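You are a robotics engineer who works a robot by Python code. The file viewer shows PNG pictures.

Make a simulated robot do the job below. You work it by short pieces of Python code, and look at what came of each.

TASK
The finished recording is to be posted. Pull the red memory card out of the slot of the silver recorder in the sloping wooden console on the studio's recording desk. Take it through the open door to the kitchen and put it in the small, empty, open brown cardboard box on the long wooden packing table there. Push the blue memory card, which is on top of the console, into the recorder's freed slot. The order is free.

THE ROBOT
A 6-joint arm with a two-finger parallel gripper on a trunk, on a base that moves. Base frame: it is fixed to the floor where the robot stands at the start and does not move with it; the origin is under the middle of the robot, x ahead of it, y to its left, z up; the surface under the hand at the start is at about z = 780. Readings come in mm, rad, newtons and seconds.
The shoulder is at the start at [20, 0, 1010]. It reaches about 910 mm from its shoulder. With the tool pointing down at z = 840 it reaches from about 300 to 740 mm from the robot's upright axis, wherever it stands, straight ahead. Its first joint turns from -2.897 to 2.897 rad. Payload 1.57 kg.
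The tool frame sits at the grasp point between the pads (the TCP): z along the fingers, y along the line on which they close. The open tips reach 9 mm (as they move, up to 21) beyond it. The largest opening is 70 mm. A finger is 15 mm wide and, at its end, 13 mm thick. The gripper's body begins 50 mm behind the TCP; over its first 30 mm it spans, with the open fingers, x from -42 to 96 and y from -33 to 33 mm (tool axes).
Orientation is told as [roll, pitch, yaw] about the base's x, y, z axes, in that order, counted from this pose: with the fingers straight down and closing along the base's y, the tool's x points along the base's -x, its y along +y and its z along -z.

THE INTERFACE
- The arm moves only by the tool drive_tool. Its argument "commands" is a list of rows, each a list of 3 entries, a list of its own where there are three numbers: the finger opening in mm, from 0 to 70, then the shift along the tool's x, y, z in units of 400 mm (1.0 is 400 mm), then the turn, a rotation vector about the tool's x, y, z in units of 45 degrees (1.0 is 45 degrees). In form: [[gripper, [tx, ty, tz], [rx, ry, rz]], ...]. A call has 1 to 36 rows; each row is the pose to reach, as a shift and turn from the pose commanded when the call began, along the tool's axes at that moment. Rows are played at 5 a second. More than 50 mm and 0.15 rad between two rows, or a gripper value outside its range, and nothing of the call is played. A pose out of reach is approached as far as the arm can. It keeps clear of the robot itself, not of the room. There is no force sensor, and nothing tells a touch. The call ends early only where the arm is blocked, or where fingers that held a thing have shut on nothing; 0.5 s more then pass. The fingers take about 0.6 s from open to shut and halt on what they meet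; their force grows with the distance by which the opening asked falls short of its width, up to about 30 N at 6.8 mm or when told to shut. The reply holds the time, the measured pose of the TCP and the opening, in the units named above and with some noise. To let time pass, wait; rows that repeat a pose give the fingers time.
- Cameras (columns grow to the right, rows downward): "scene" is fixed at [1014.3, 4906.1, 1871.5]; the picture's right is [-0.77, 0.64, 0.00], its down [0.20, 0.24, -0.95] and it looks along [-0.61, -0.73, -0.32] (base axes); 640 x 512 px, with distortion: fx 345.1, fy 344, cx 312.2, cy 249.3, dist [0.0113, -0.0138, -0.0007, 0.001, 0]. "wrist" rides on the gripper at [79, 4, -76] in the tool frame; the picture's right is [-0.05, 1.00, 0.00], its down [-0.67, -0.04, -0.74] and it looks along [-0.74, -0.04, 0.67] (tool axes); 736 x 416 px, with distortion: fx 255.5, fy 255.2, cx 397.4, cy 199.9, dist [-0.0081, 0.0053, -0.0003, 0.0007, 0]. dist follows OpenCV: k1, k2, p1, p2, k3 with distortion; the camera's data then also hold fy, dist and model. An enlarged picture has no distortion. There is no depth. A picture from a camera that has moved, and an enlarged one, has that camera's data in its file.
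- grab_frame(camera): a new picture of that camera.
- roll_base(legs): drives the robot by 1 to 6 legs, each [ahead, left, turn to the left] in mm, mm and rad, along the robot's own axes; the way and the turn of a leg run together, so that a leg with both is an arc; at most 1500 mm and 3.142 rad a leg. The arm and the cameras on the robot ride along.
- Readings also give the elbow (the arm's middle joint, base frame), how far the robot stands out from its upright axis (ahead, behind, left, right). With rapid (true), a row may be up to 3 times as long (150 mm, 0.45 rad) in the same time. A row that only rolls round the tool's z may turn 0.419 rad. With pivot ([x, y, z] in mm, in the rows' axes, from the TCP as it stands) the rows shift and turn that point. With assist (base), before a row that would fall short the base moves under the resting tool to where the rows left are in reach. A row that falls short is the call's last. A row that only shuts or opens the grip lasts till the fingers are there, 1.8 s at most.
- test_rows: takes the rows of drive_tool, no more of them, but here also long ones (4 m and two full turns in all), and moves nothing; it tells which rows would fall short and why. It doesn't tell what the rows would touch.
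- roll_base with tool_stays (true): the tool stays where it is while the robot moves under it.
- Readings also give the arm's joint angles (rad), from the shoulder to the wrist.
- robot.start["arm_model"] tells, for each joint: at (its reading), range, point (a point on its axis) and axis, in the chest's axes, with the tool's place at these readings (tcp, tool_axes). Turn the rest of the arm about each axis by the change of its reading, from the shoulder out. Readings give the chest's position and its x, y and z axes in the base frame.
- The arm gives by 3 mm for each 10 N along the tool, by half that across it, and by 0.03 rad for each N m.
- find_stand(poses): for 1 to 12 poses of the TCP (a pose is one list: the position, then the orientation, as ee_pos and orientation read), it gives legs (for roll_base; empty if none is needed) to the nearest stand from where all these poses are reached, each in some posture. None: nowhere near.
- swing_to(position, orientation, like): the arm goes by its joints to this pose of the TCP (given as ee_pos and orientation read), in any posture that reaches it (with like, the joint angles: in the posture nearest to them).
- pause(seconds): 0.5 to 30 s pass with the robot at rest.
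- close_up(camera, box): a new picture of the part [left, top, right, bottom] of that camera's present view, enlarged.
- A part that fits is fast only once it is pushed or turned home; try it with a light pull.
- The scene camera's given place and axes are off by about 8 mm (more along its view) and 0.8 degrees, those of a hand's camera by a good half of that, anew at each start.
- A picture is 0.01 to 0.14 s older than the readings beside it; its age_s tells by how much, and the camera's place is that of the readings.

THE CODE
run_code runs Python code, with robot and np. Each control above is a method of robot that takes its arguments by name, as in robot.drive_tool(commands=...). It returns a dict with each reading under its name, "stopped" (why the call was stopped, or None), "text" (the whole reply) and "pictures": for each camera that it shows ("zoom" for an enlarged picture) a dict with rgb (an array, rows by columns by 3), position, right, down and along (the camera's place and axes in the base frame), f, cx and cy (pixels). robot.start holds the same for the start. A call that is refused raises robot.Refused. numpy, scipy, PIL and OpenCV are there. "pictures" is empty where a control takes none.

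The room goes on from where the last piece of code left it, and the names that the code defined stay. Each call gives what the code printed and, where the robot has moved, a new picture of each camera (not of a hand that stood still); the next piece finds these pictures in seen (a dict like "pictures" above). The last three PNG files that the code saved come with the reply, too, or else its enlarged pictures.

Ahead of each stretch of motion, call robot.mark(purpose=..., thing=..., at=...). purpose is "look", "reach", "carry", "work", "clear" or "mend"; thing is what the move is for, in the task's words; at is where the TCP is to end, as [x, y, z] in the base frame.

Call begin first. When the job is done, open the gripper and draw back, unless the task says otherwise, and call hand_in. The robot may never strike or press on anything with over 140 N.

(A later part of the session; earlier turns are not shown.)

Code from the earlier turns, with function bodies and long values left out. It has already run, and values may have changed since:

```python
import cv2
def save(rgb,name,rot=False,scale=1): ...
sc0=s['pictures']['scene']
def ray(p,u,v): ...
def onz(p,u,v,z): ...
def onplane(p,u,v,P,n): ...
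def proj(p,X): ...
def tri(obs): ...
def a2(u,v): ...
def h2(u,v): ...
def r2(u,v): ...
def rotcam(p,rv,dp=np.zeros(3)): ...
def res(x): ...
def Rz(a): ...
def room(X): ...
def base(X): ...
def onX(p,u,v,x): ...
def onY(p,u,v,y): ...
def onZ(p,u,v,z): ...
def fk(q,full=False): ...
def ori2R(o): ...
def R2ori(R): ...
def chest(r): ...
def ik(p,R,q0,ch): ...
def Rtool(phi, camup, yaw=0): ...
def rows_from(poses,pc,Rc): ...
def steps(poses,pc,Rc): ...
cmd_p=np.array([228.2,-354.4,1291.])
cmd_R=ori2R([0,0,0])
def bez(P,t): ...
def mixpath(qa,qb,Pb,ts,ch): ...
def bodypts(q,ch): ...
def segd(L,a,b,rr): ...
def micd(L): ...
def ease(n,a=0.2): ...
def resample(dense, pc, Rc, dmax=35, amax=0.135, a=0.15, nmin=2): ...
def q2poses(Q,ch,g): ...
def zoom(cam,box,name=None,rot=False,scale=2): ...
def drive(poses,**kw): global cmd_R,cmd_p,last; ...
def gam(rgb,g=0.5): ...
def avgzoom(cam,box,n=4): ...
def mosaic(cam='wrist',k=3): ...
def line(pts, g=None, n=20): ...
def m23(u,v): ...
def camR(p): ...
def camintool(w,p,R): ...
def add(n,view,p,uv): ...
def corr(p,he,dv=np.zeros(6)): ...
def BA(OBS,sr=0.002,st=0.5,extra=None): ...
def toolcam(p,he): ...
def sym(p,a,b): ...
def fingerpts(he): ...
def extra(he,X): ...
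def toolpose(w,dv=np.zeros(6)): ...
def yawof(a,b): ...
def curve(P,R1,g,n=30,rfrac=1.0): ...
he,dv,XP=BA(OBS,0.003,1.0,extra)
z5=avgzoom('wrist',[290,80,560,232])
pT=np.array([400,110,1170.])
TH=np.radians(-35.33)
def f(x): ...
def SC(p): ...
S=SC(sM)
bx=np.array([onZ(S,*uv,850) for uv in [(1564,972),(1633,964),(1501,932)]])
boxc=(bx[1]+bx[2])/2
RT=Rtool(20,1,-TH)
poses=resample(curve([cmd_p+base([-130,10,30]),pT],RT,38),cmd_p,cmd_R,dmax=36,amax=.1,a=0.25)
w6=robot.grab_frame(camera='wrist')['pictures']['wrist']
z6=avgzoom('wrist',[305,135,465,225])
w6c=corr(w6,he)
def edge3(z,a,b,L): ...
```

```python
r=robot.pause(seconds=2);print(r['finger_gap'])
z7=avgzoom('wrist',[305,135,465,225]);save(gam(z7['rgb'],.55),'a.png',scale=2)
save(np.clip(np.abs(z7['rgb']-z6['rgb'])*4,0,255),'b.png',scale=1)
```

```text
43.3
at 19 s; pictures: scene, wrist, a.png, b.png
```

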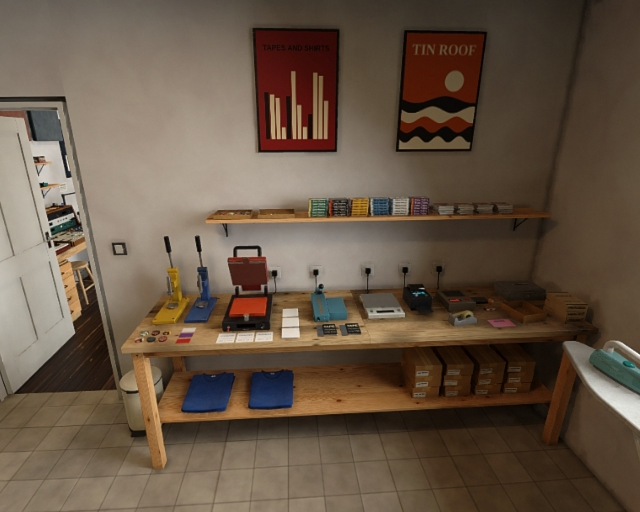

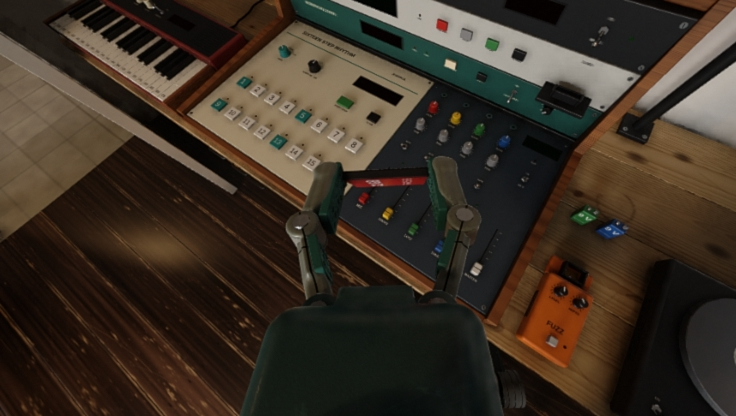

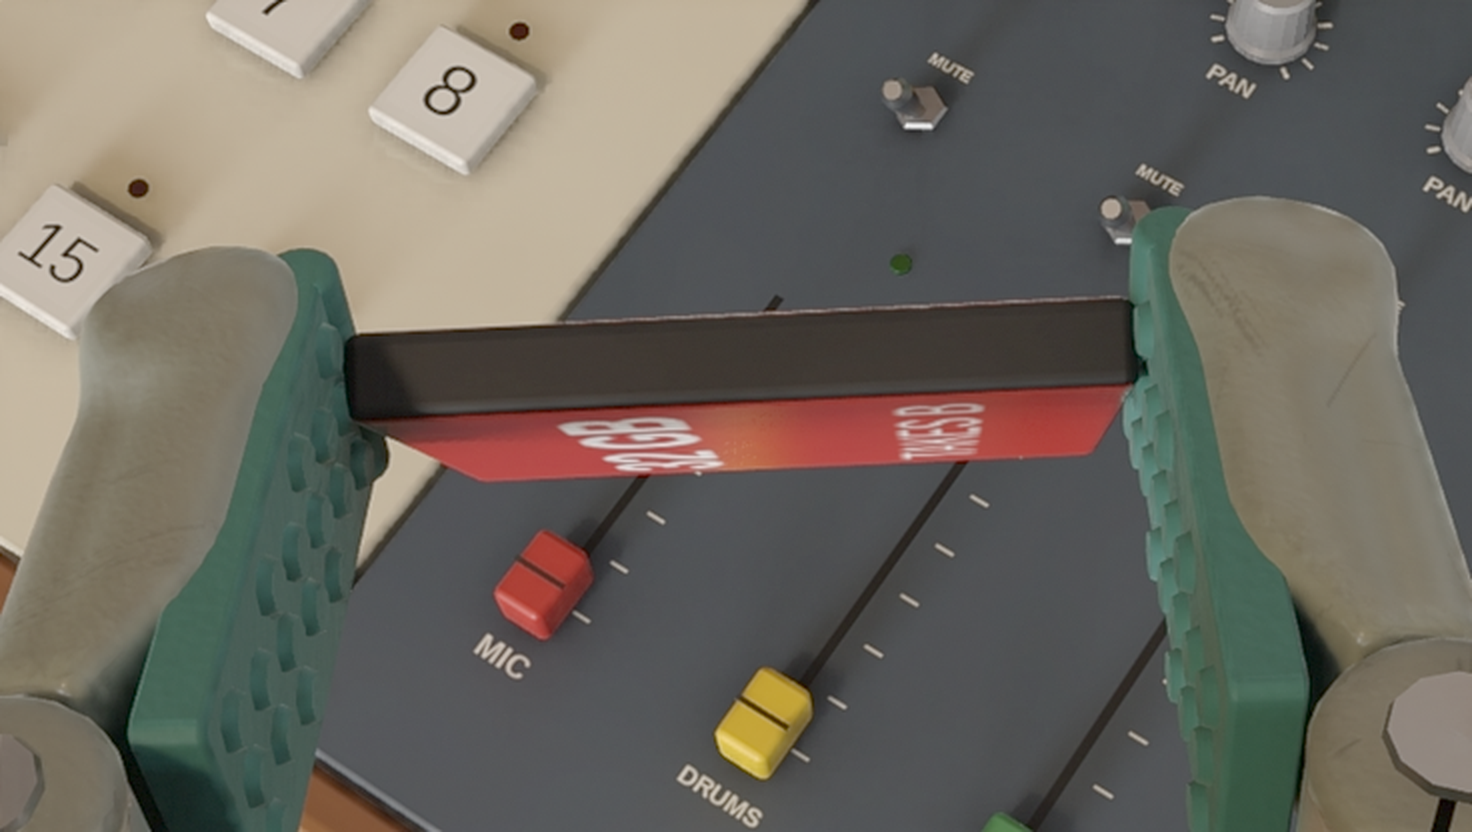

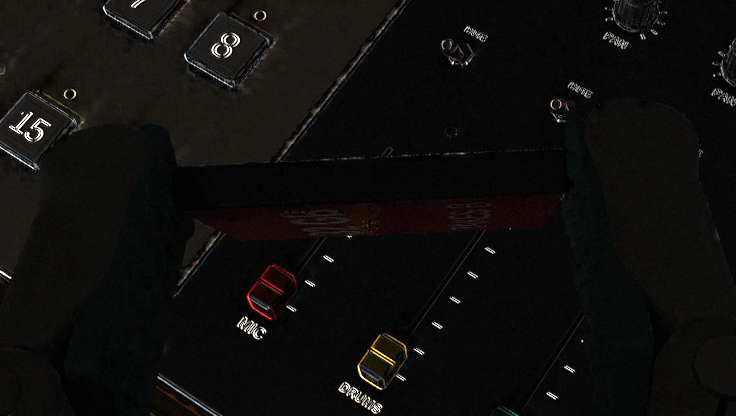

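```python
def bpose(r=None):
    r=r or last;x,y,h=r['robot x, y, heading'];p=room([x,y,0]);return np.array([p[0],p[1],h-TH])
def leg(a,b):
    th=(b[2]-a[2]+np.pi)%(2*np.pi)-np.pi;d=Rz(a[2])[:2,:2].T@(np.array(b[:2])-a[:2])
    V=np.eye(2) if abs(th)<1e-6 else np.array([[np.sin(th),-(1-np.cos(th))],[1-np.cos(th),np.sin(th)]])/th
    v=np.linalg.solve(V,d);return [float(v[0]),float(v[1]),float(th)]
def chyaw(r):
    p,R=chest(r);return np.array([p[0],p[1],0]),np.arctan2(R[1,0],R[0,0])
def roll(way,start=None):
    global last,cmd_p,cmd_R
    a=bpose() if start is None else np.array(start,float);legs=[]
    for b in way: b=np.array([b[0],b[1],np.radians(b[2])]);legs.append(leg(a,b));a=b
    print(np.array(legs));c0,y0=chyaw(last)
    r=robot.roll_base(legs=legs);last=r;c1,y1=chyaw(r)
    cmd_p=c1+Rz(y1-y0)@(cmd_p-c0);cmd_R=Rz(y1-y0)@cmd_R
    print(r['text']);b=bpose();print('stopped',r['stopped'],'base room',b[:2],np.degrees(b[2]),'chest',room(c1),np.degrees(y1-TH),'cmd',room(cmd_p),'meas',room(r['ee_pos']))
    return r
r=roll([(-150,520,90)])
w8=robot.grab_frame(camera='wrist')['pictures']['wrist'];m8=mosaic(k=2);save(gam(m8['rgb'],.6),'a.png')
z8=avgzoom('wrist',[305,135,465,225],1);save(gam(z8['rgb'],.55),'b.png')
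```

```text
[[408.352 386.908   0.961]]
time: 22.1
ee_pos: [320.7, 902.2, 1170.0]
orientation: [0.012, 1.217, -2.177]
finger_gap: 43.3
joint angles: [-0.496, -0.419, 0.0, 2.429, -1.658, 0.469, -1.29]
elbow: [177.0, 419.1, 1354.5]
robot x, y, heading: [176.8, 513.5, 0.954]
stands out: [419.0, 359.0, 326.0, 336.0]
chest position: [177.5, 513.8, 1009.3]
chest axes: [[0.575, 0.8181, -0.0003], [-0.8181, 0.575, -0.001], [-0.0007, 0.0009, 1.0]]
cut short: leg 1
stopped None base room [-152.71   521.172] 89.99017365548053 chest [-152.312  521.822    0.   ] 90.22860817755652 cmd [-263.31   921.982 1170.   ] meas [-260.09   921.502 1170.   ]
at 22 s; pictures: scene, wrist, a.png, b.png
```

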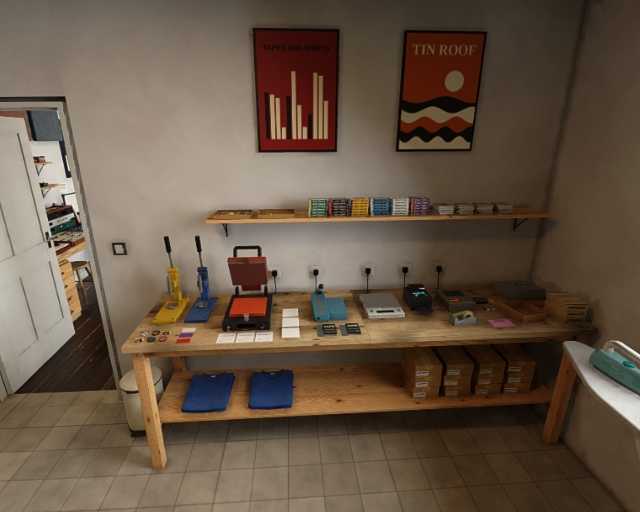

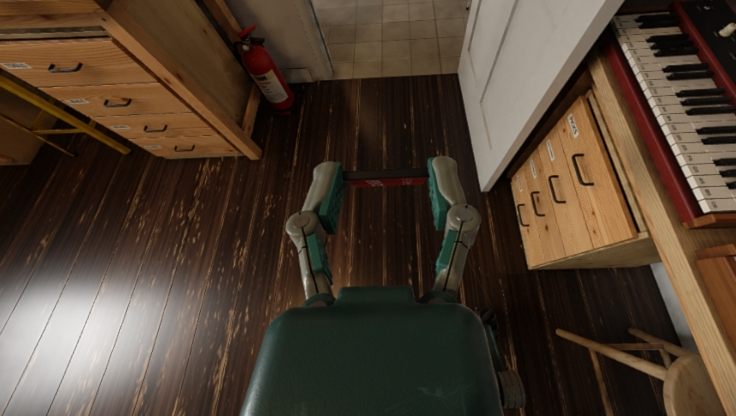

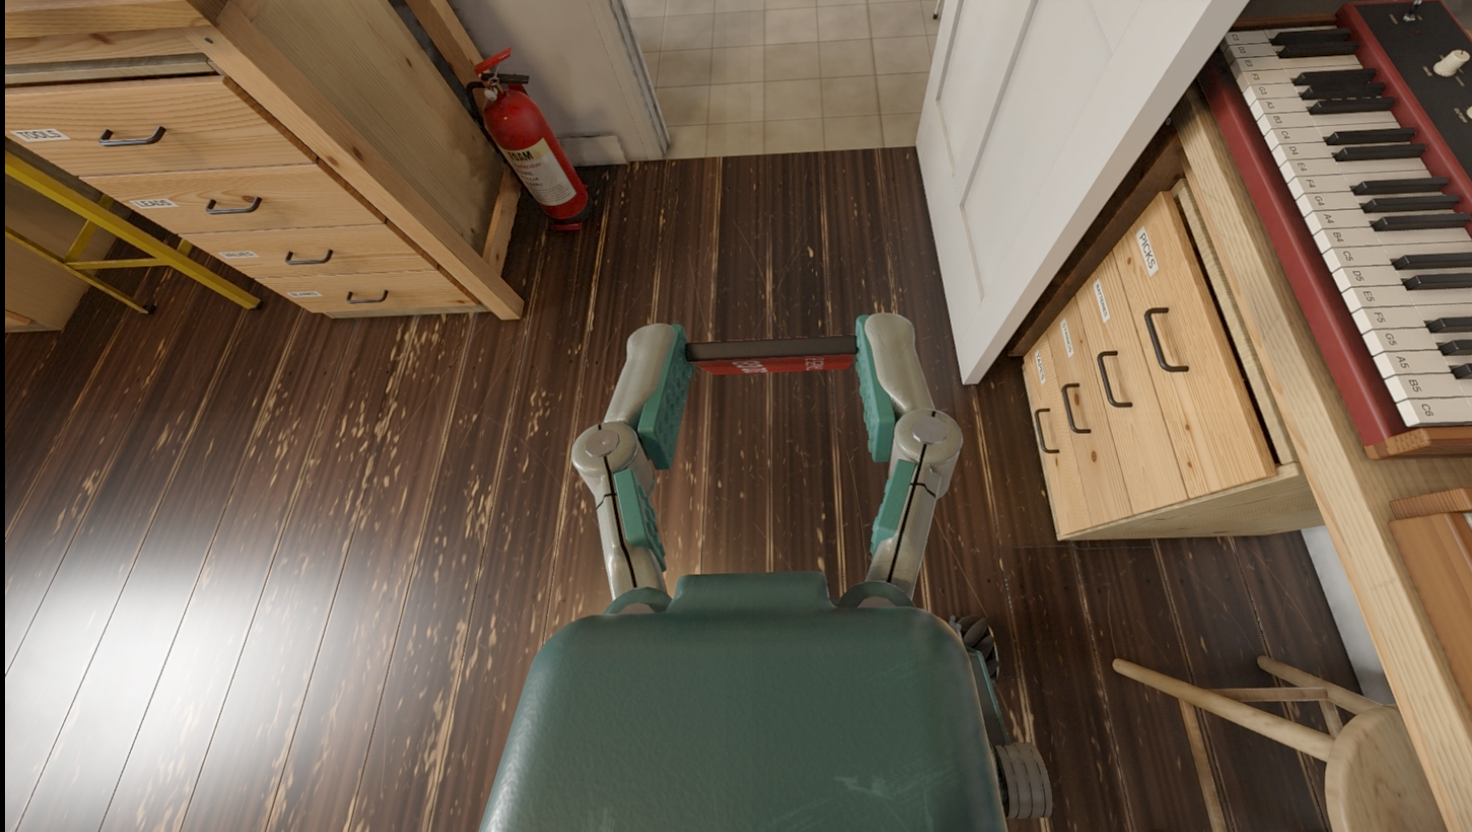

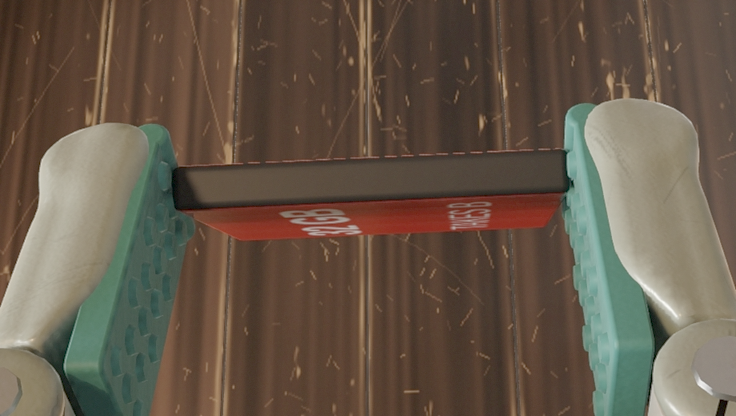

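```python
c=corr(m8,he)
for n,uv,zz in [('leaf end',(963,384),8),('leaf end2',(978,383),8),('hinge',(916,148),8),('jamb L',(667,159),0),('jamb L far',(671,139),0),('ext',(586,226),0),('bench leg',(521,319),0),('cab',(1058,541),0),('stool',(1117,664),0)]: print(n,onZ(c,*uv,zz))
a=onZ(c,212,790,0);b=onZ(c,346,400,0);print('plank',a,b)
print({k:v for k,v in last.items() if k not in('pictures','text')})
zs8=zoom('scene',[0,90,160,410],'a.png')
```

```text
leaf end [ 153.514 1416.632    8.   ]
leaf end2 [ 193.414 1417.978    8.   ]
hinge [ 120.352 2267.694    8.   ]
jamb L [-711.839 2283.897    0.   ]
jamb L far [-704.676 2375.033    0.   ]
ext [-953.289 2015.181    0.   ]
bench leg [-1103.541  1679.836     0.   ]
cab [ 321.279 1005.806    0.   ]
stool [393.267 743.478   0.   ]
plank [-1571.69    533.148     0.   ] [-1561.14   1438.537     0.   ]
{'stopped': None, 'time': 22.1, 'ee_pos': [320.7, 902.2, 1170.0], 'orientation': [0.012, 1.217, -2.177], 'finger_gap': 43.3, 'joint angles': [-0.496, -0.419, 0.0, 2.429, -1.658, 0.469, -1.29], 'elbow': [177.0, 419.1, 1354.5], 'robot x, y, heading': [176.8, 513.5, 0.954], 'stands out': [419.0, 359.0, 326.0, 336.0], 'chest position': [177.5, 513.8, 1009.3], 'chest axes': [[0.575, 0.8181, -0.0003], [-0.8181, 0.575, -0.001], [-0.0007, 0.0009, 1.0]], 'cut short': 'leg 1'}
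at 22 s; pictures: a.png
```

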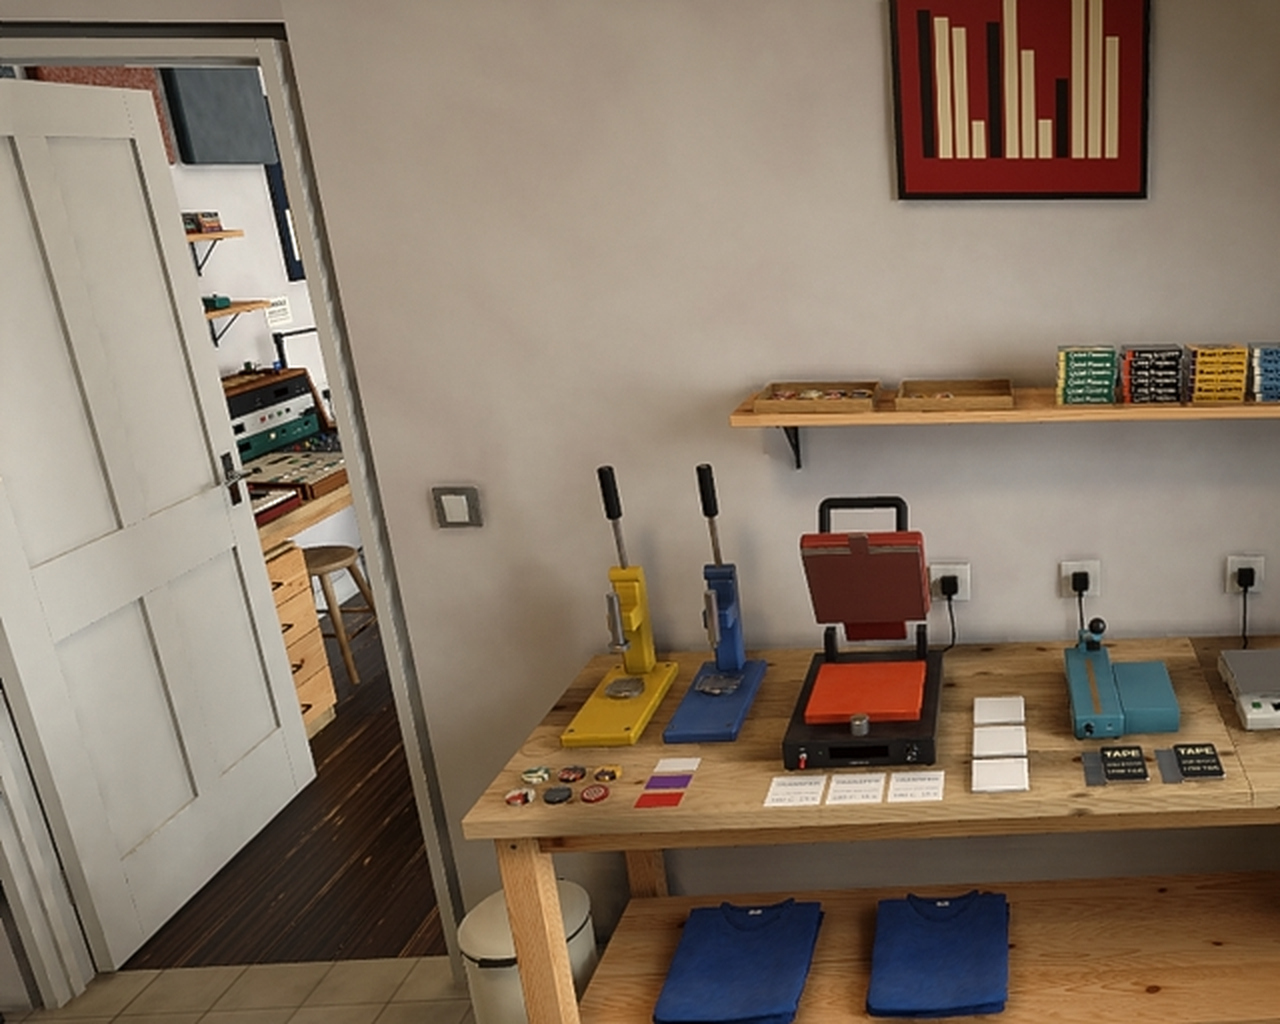

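```python
r=roll([(-285,980,90),(-287,1800,90)])
m9=mosaic(k=2);save(gam(m9['rgb'],.6),'a.png')
z8=avgzoom('wrist',[305,135,465,225],1);save(gam(z8['rgb'],.55),'b.png')
zs9=zoom('scene',[0,90,160,410],'c.png')
```

```text
[[458.817 132.33    0.   ]
 [820.      2.      0.   ]]
time: 28.9
ee_pos: [938.2, 2022.0, 1169.4]
orientation: [0.015, 1.218, -2.173]
finger_gap: 43.3
joint angles: [-0.501, -0.417, 0.0, 2.429, -1.656, 0.475, -1.29]
elbow: [797.1, 1536.8, 1356.0]
robot x, y, heading: [802.7, 1633.5, 0.964]
stands out: [419.0, 371.0, 320.0, 334.0]
chest position: [798.0, 1632.1, 1008.2]
chest axes: [[0.5739, 0.8189, -0.0003], [-0.8189, 0.5739, -0.0007], [-0.0004, 0.0007, 1.0]]
stopped None base room [-289.758 1796.856] 90.56313145061135 chest [-292.782 1792.995    0.   ] 90.30653032992379 cmd [-404.324 2193.004 1170.   ] meas [-403.876 2192.165 1169.4  ]
at 29 s; pictures: scene, wrist, a.png, b.png, c.png
```

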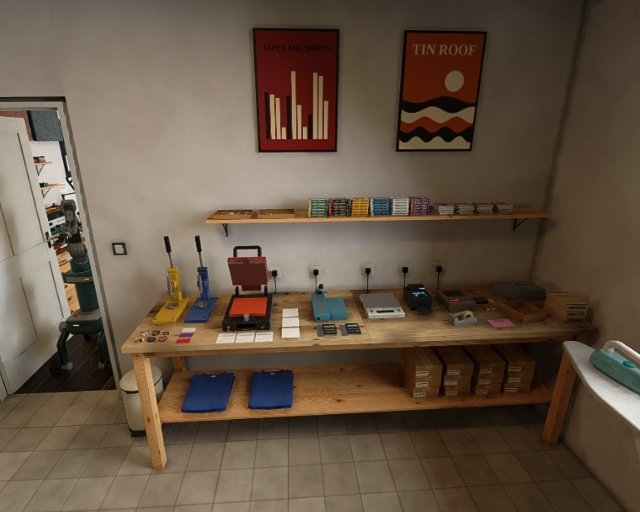

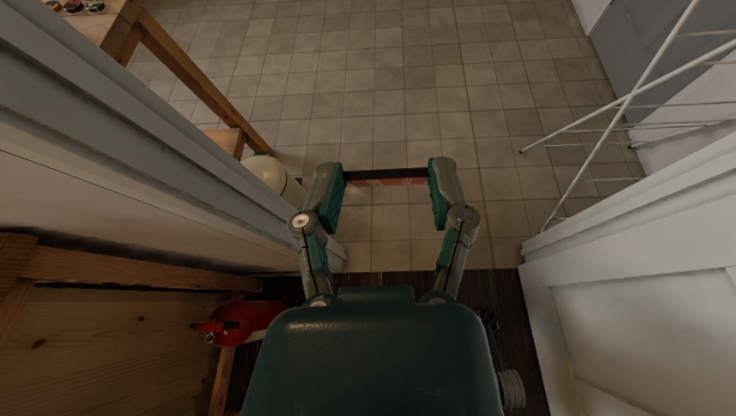

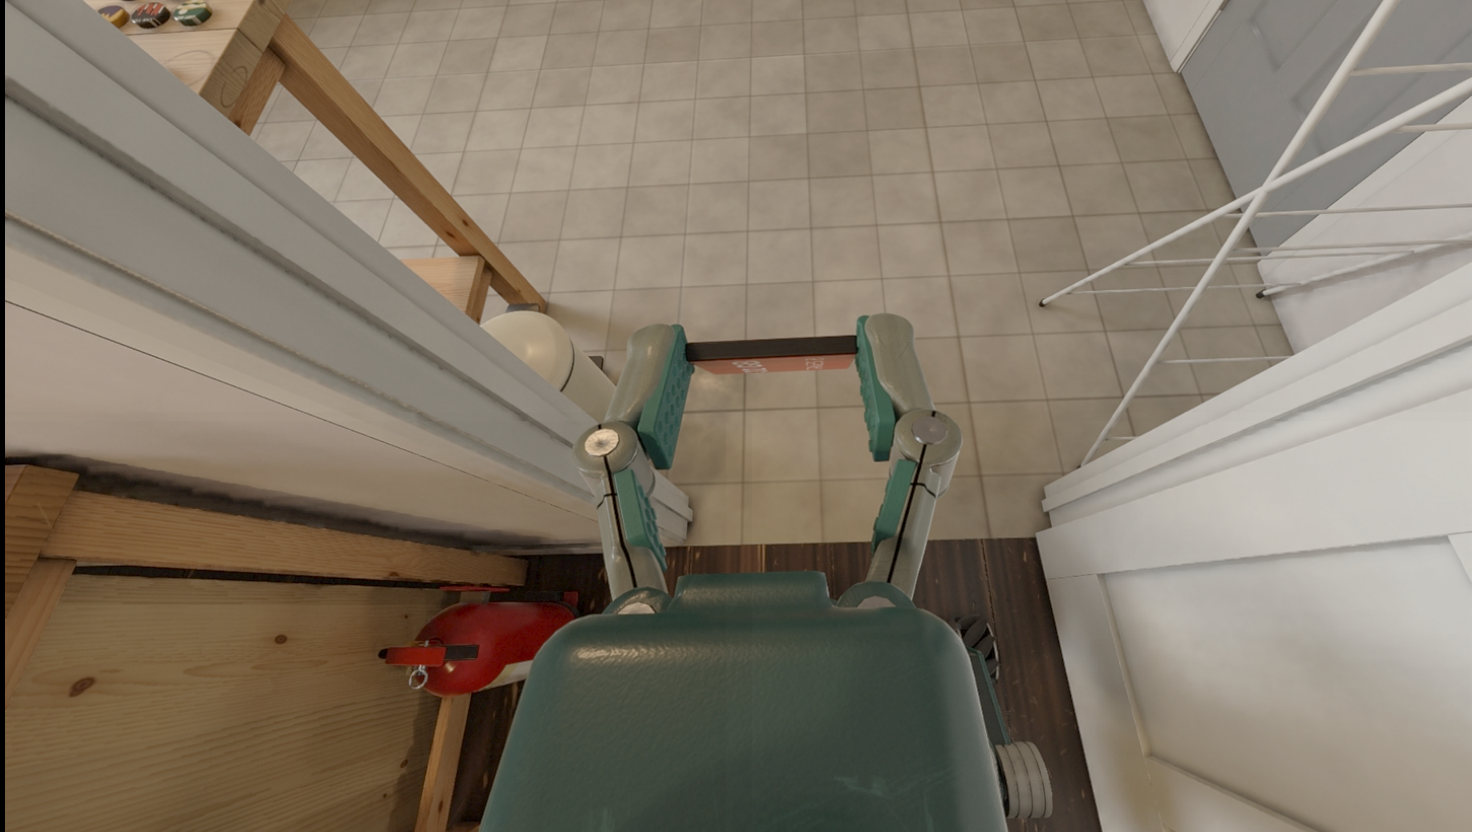

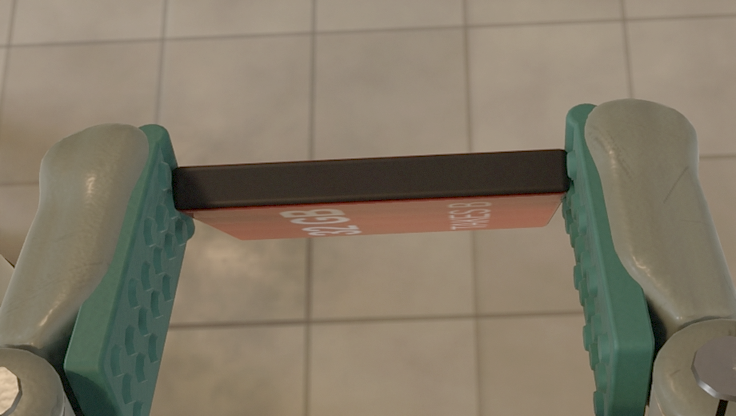

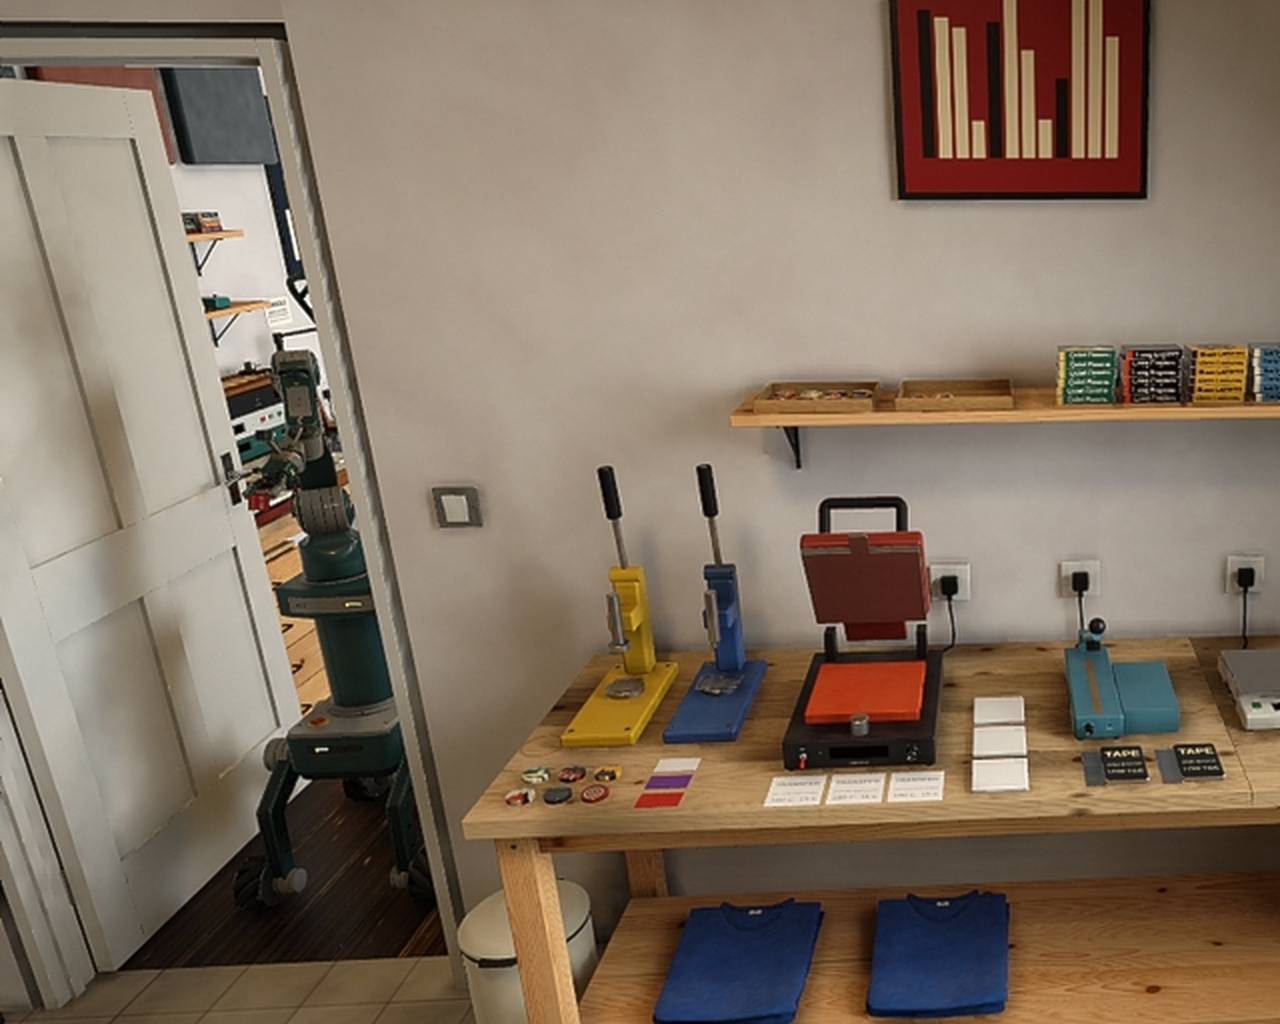

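```python
c=corr(m9,he)
for n,uv,zz in [('hinge',(1036,533),8),('stop R',(1043,500),0),('stop L',(693,515),0),('jamb L',(688,497),0),('wheel',(998,660),80),('rack',(1042,305),0),('rack2',(1080,468),0),('table leg',(548,306),0),('pedal',(603,358),0),('top',(700,0),0),('topL',(300,0),0)]: print(n,onZ(c,*uv,zz))
for uv in [(0,1535),(960,1535),(1900,1535)]: print(onZ(S,*uv,0))
for zz in (800,850,900): print(zz,[onZ(S,*uv,zz).round() for uv in [(1686,1032),(1720,1024),(1720,1100),(1780,1190),(1900,1300)]])
zb=avgzoom('scene',[470,275,577,360]);save(gam(zb['rgb'],.6),'a.png',scale=2)
zb2=avgzoom('scene',[480,330,640,512]);save(gam(zb2['rgb'],.6),'b.png',scale=2)
```

```text
hinge [ 127.448 2295.394    8.   ]
stop R [ 162.693 2374.451    0.   ]
stop L [-700.835 2361.22     0.   ]
jamb L [-716.086 2406.647    0.   ]
wheel [ -28.448 2033.691   80.   ]
rack [ 268.84  2926.154    0.   ]
rack2 [ 269.063 2451.429    0.   ]
table leg [-1171.529  2990.418     0.   ]
pedal [-983.154 2809.662    0.   ]
top [-784.641 4389.62     0.   ]
topL [-2486.101  4549.275     0.   ]
[-453.67  3174.083    0.   ]
[-2134.338  3290.822     0.   ]
[-3774.264  3404.731     0.   ]
800 [array([-3473.,  3056.,   800.]), array([-3555.,  3036.,   800.]), array([-3381.,  3246.,   800.]), array([-3305.,  3448.,   800.]), array([-3292.,  3643.,   800.])]
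850 [array([-3405.,  3128.,   850.]), array([-3482.,  3109.,   850.]), array([-3317.,  3309.,   850.]), array([-3244.,  3501.,   850.]), array([-3232.,  3687.,   850.])]
900 [array([-3336.,  3200.,   900.]), array([-3410.,  3181.,   900.]), array([-3252.,  3372.,   900.]), array([-3184.,  3555.,   900.]), array([-3172.,  3732.,   900.])]
at 29 s; pictures: a.png, b.png
```

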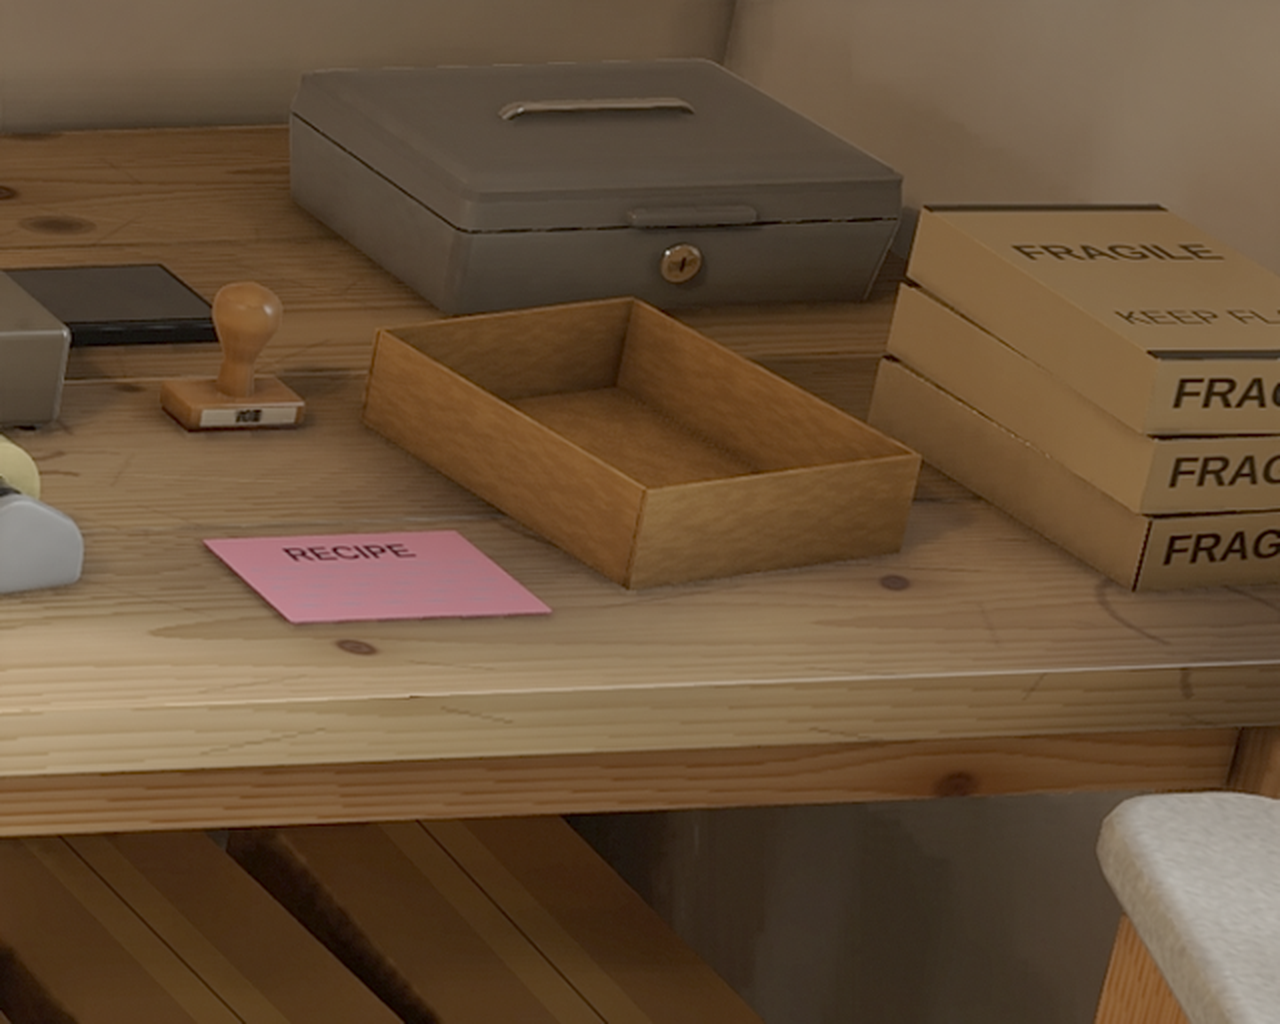

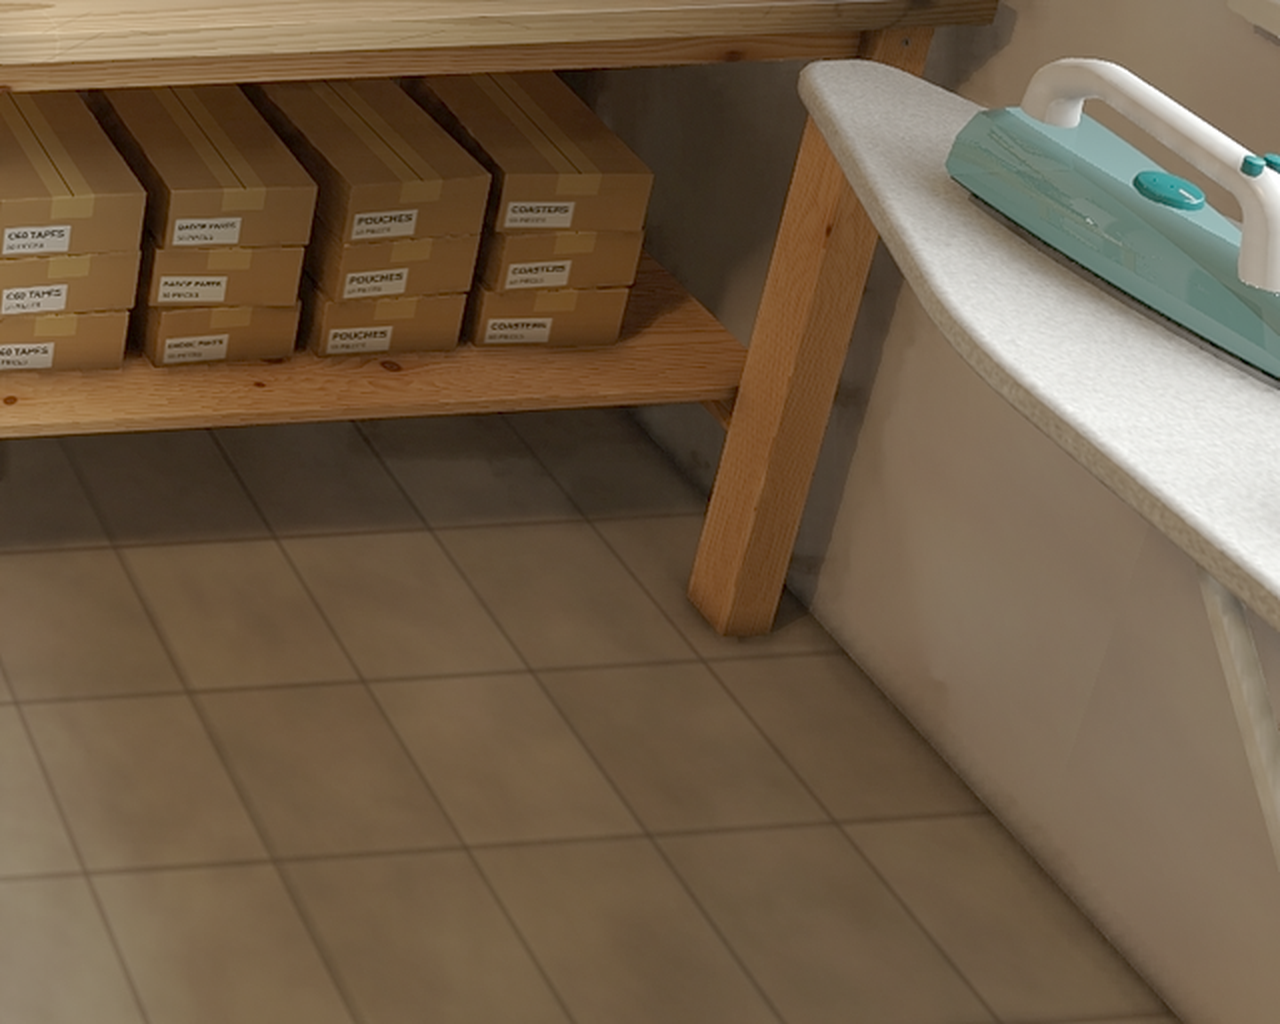

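```python
r=roll([(-287,2880,90),(-917,3510,180),(-1900,3500,180)],start=[-292,1795,np.radians(90.3)])
m10=mosaic(k=2);save(gam(m10['rgb'],.6),'a.png')
z8=avgzoom('wrist',[305,135,465,225],1);save(gam(z8['rgb'],.55),'b.png')
```

```text
[[1084.984   -7.841   -0.005]
 [ 989.602    0.       1.571]
 [ 983.      10.       0.   ]]
time: 43.8
ee_pos: [93.7, 4102.6, 1171.0]
orientation: [0.014, 1.219, -0.622]
finger_gap: 43.3
joint angles: [-0.501, -0.417, 0.0, 2.429, -1.656, 0.475, -1.29]
elbow: [574.8, 3954.1, 1358.0]
robot x, y, heading: [482.3, 3955.4, 2.508]
stands out: [420.0, 370.0, 305.0, 323.0]
chest position: [480.0, 3953.9, 1008.0]
chest axes: [[-0.807, 0.5906, -0.0005], [-0.5906, -0.807, -0.0008], [-0.0009, -0.0004, 1.0]]
cut short: leg 2
stopped None base room [-1893.871  3505.86 ] 179.02781501881046 chest [-1894.88   3503.306     0.   ] 179.1316050045418 cmd [-2297.092  3399.99   1170.   ] meas [-2296.028  3401.23   1171.   ]
at 44 s; pictures: scene, wrist, a.png, b.png
```

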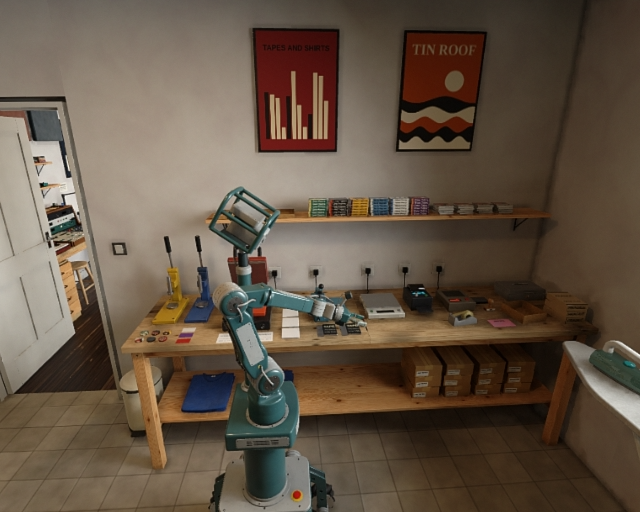

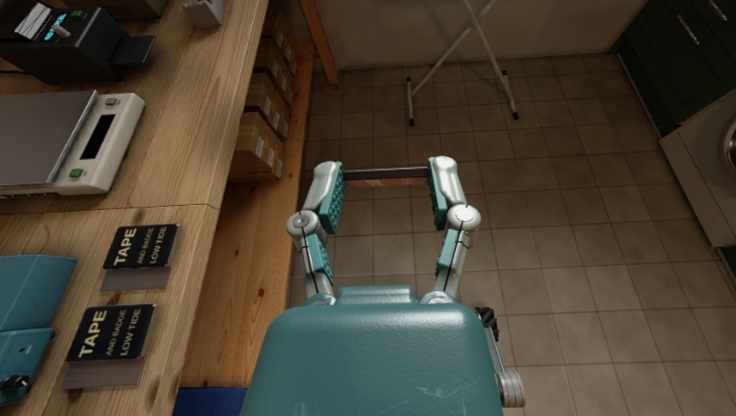

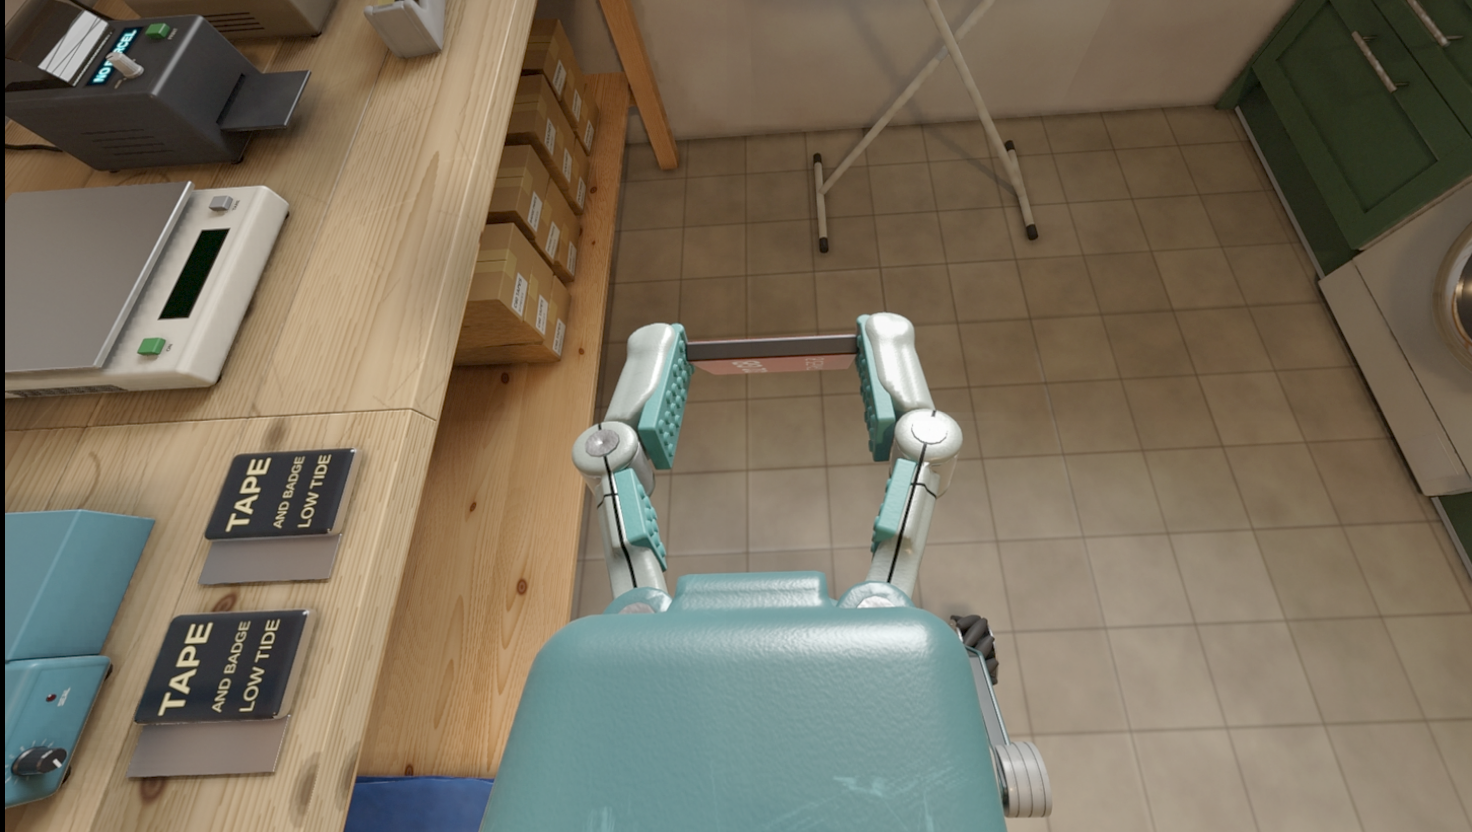

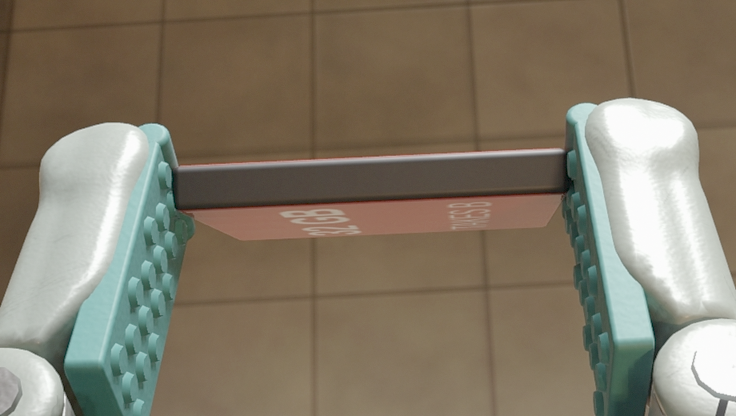

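```python
c=corr(m10,he)
for n,uv,zz in [('foot1',(824,252),10),('foot1b',(817,155),10),('foot2',(1033,239),10),('foot2b',(1009,143),10),('table leg',(675,168),0),('seam',(413,408),850),('edge',(520,0),850),('cab',(1320,282),0),('wall',(900,124),0)]: print(n,onZ(c,*uv,zz))
print(room(tri([(c,413,408),(S,1112,1018)])[0]))
zbc=SC(zb);b0=onZ(zbc,*h2(628,589),850);ht=onY(zbc,*h2(645,489),b0[1])[2]
RIM=np.array([onZ(zbc,*h2(*uv),ht) for uv in [(645,489),(922,455),(634,297),(377,329)]]);print(RIM,RIM.mean(0))
print('stack',onZ(zbc,*h2(1135,590),850),onY(zbc,*h2(1152,352),onZ(zbc,*h2(1135,590),850)[1]))
def chat(x,y,h): return base([x,y,1008.5]),Rz(TH+np.radians(h))
qn=np.array(last['joint angles'])
for st in [(-2800,3385,180),(-2780,3430,200),(-2830,3430,270)]:
  for ph,yw,cu in [(20,200,1),(35,205,1),(45,205,1),(45,225,0),(55,225,0)]:
    tgt=RIM.mean(0);tgt[2]=885
    q,e=ik(base(tgt),Rtool(ph,cu,np.radians(yw)),[np.radians(st[2]-225),1.1,0,.7,-1.2 if cu else 0,.5,-1.6 if cu else 0],chat(*st));print(st,ph,yw,cu,q.round(2),round(e,1))
```

```text
foot1 [-3235.278  3481.223    10.   ]
foot1b [-3625.847  3482.295    10.   ]
foot2 [-3235.809  4105.406    10.   ]
foot2b [-3622.688  4109.77     10.   ]
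table leg [-3620.782  3007.688     0.   ]
seam [-2435.514  3042.233   850.   ]
edge [-3031.399  3046.761   850.   ]
cab [-3035.746  4868.34      0.   ]
wall [-3751.741  3771.431     0.   ]
[-2410.74   3084.009   896.806]
[[-3324.563  2923.325   903.557]
 [-3478.838  2900.857   903.557]
 [-3451.058  2727.619   903.557]
 [-3296.379  2753.382   903.557]] [-3387.709  2826.296   903.557]
stack [-3566.623  2941.428   850.   ] [-3545.527  2941.428   976.518]
(-2800, 3385, 180) 20 200 1 [-0.89  1.08  0.    1.18 -2.04  0.58 -0.83] 0.0
(-2800, 3385, 180) 35 205 1 [-0.86  1.04  0.    1.11 -1.37  0.35 -1.53] 0.0
(-2800, 3385, 180) 45 205 1 [-0.84  1.07  0.    0.98 -0.7   0.45 -2.19] 0.0
(-2800, 3385, 180) 45 225 0 [-0.78  1.03  0.    1.05  0.03  0.27 -0.03] 0.0
(-2800, 3385, 180) 55 225 0 [-0.78  1.1   0.    0.85  0.01  0.58 -0.02] 0.0
(-2780, 3430, 200) 20 200 1 [-0.56  1.22  0.    0.88 -1.79  0.53 -1.11] 0.0
(-2780, 3430, 200) 35 205 1 [-0.52  1.2   0.    0.78 -0.99  0.42 -1.93] 0.0
(-2780, 3430, 200) 45 205 1 [-0.51  1.28  0.    0.55 -0.51  0.63 -2.41] 0.0
(-2780, 3430, 200) 45 225 0 [-0.44  1.22  0.    0.68 -0.01  0.46  0.02] 0.0
(-2780, 3430, 200) 55 225 0 [-0.44  1.42  0.    0.21 -0.    0.88  0.01] 4.6
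(-2830, 3430, 270) 20 200 1 [ 0.64  1.12  0.    1.09 -1.93  0.58 -0.92] 0.0
(-2830, 3430, 270) 35 205 1 [ 0.68  1.08  0.    1.03 -1.26  0.39 -1.63] 0.0
(-2830, 3430, 270) 45 205 1 [ 0.69  1.12  0.    0.88 -0.67  0.51 -2.21] 0.0
(-2830, 3430, 270) 45 225 0 [ 0.76  1.08  0.    0.97 -0.06  0.32  0.08] 0.0
(-2830, 3430, 270) 55 225 0 [ 0.76  1.16  0.    0.74 -0.03  0.64  0.04] 0.0
at 44 s; pictures: none, as the robot has not moved
```

```python
p,R=toolpose(m10)
u,v=proj(SC(sc0),p)[0];zg=SC(avgzoom('scene',[u-55,v-43,u+52,v+43],2))
im=zg['rgb'].astype(np.uint8).copy();im=cv2.resize(im,None,fx=2,fy=2,interpolation=cv2.INTER_CUBIC)
for X in [[0.1,21.4,15.2],[-26.7,21.4,37.3],[-26.7,-21.4,37.3],[0.1,-21.4,15.2]]:
    uv=(proj(zg,p+R@X)[0]+.25)*2;print(uv);cv2.circle(im,tuple(int(a) for a in uv),3,(255,255,0),-1)
save(im,'a.png')
```

```text
[718.927 561.829]
[748.422 648.668]
[721.761 581.046]
[692.933 496.253]
at 44 s; pictures: a.png
```

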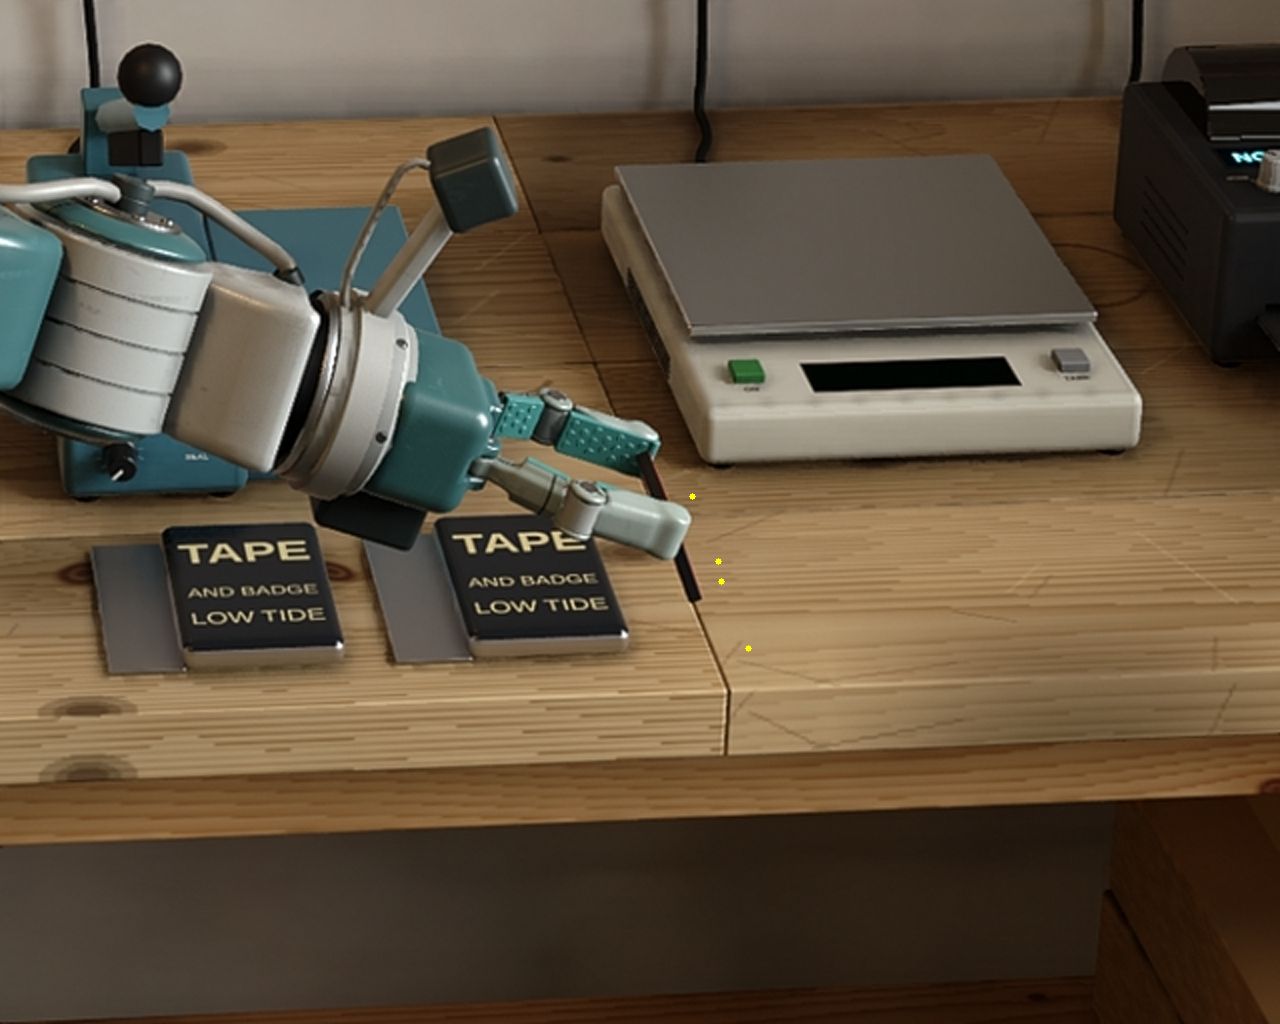

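```python
r=roll([(-2825,3425,180)])
m11=mosaic(k=2);save(gam(m11['rgb'],.6),'a.png')
p,R=toolpose(m11)
u,v=proj(SC(sc0),p)[0];zg2=SC(avgzoom('scene',[min(u-55,533),v-43,min(u+52,640),v+43],2))
im=zg2['rgb'].astype(np.uint8).copy();im=cv2.resize(im,None,fx=2,fy=2,interpolation=cv2.INTER_CUBIC)
for X in [[0.1,21.4,15.2],[-26.7,21.4,37.3],[-26.7,-21.4,37.3],[0.1,-21.4,15.2]]:
    uv=(proj(zg2,p+R@X)[0]+.25)*2;print(uv);cv2.circle(im,tuple(int(a) for a in uv),3,(255,255,0),-1)
save(im,'b.png')
```

```text
[[930.421  88.758   0.017]]
time: 48.7
ee_pos: [-709.8, 4566.7, 1169.3]
orientation: [0.014, 1.217, -0.61]
finger_gap: 43.3
joint angles: [-0.501, -0.417, 0.0, 2.429, -1.656, 0.475, -1.29]
elbow: [-226.1, 4424.2, 1357.9]
robot x, y, heading: [-321.8, 4421.9, 2.523]
stands out: [419.0, 367.0, 308.0, 318.0]
chest position: [-321.0, 4424.2, 1008.3]
chest axes: [[-0.814, 0.5809, -0.0003], [-0.5809, -0.814, -0.0009], [-0.0008, -0.0006, 1.0]]
stopped None base room [-2819.654  3421.448] 179.8872517115067 chest [-2820.331  3423.787     0.   ] 179.81696555253313 cmd [-3221.278  3315.668  1170.   ] meas [-3219.933  3315.207  1169.3  ]
[735.723 544.654]
[744.994 624.583]
[654.547 569.223]
[644.895 491.045]
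at 49 s; pictures: scene, wrist, a.png, b.png
```

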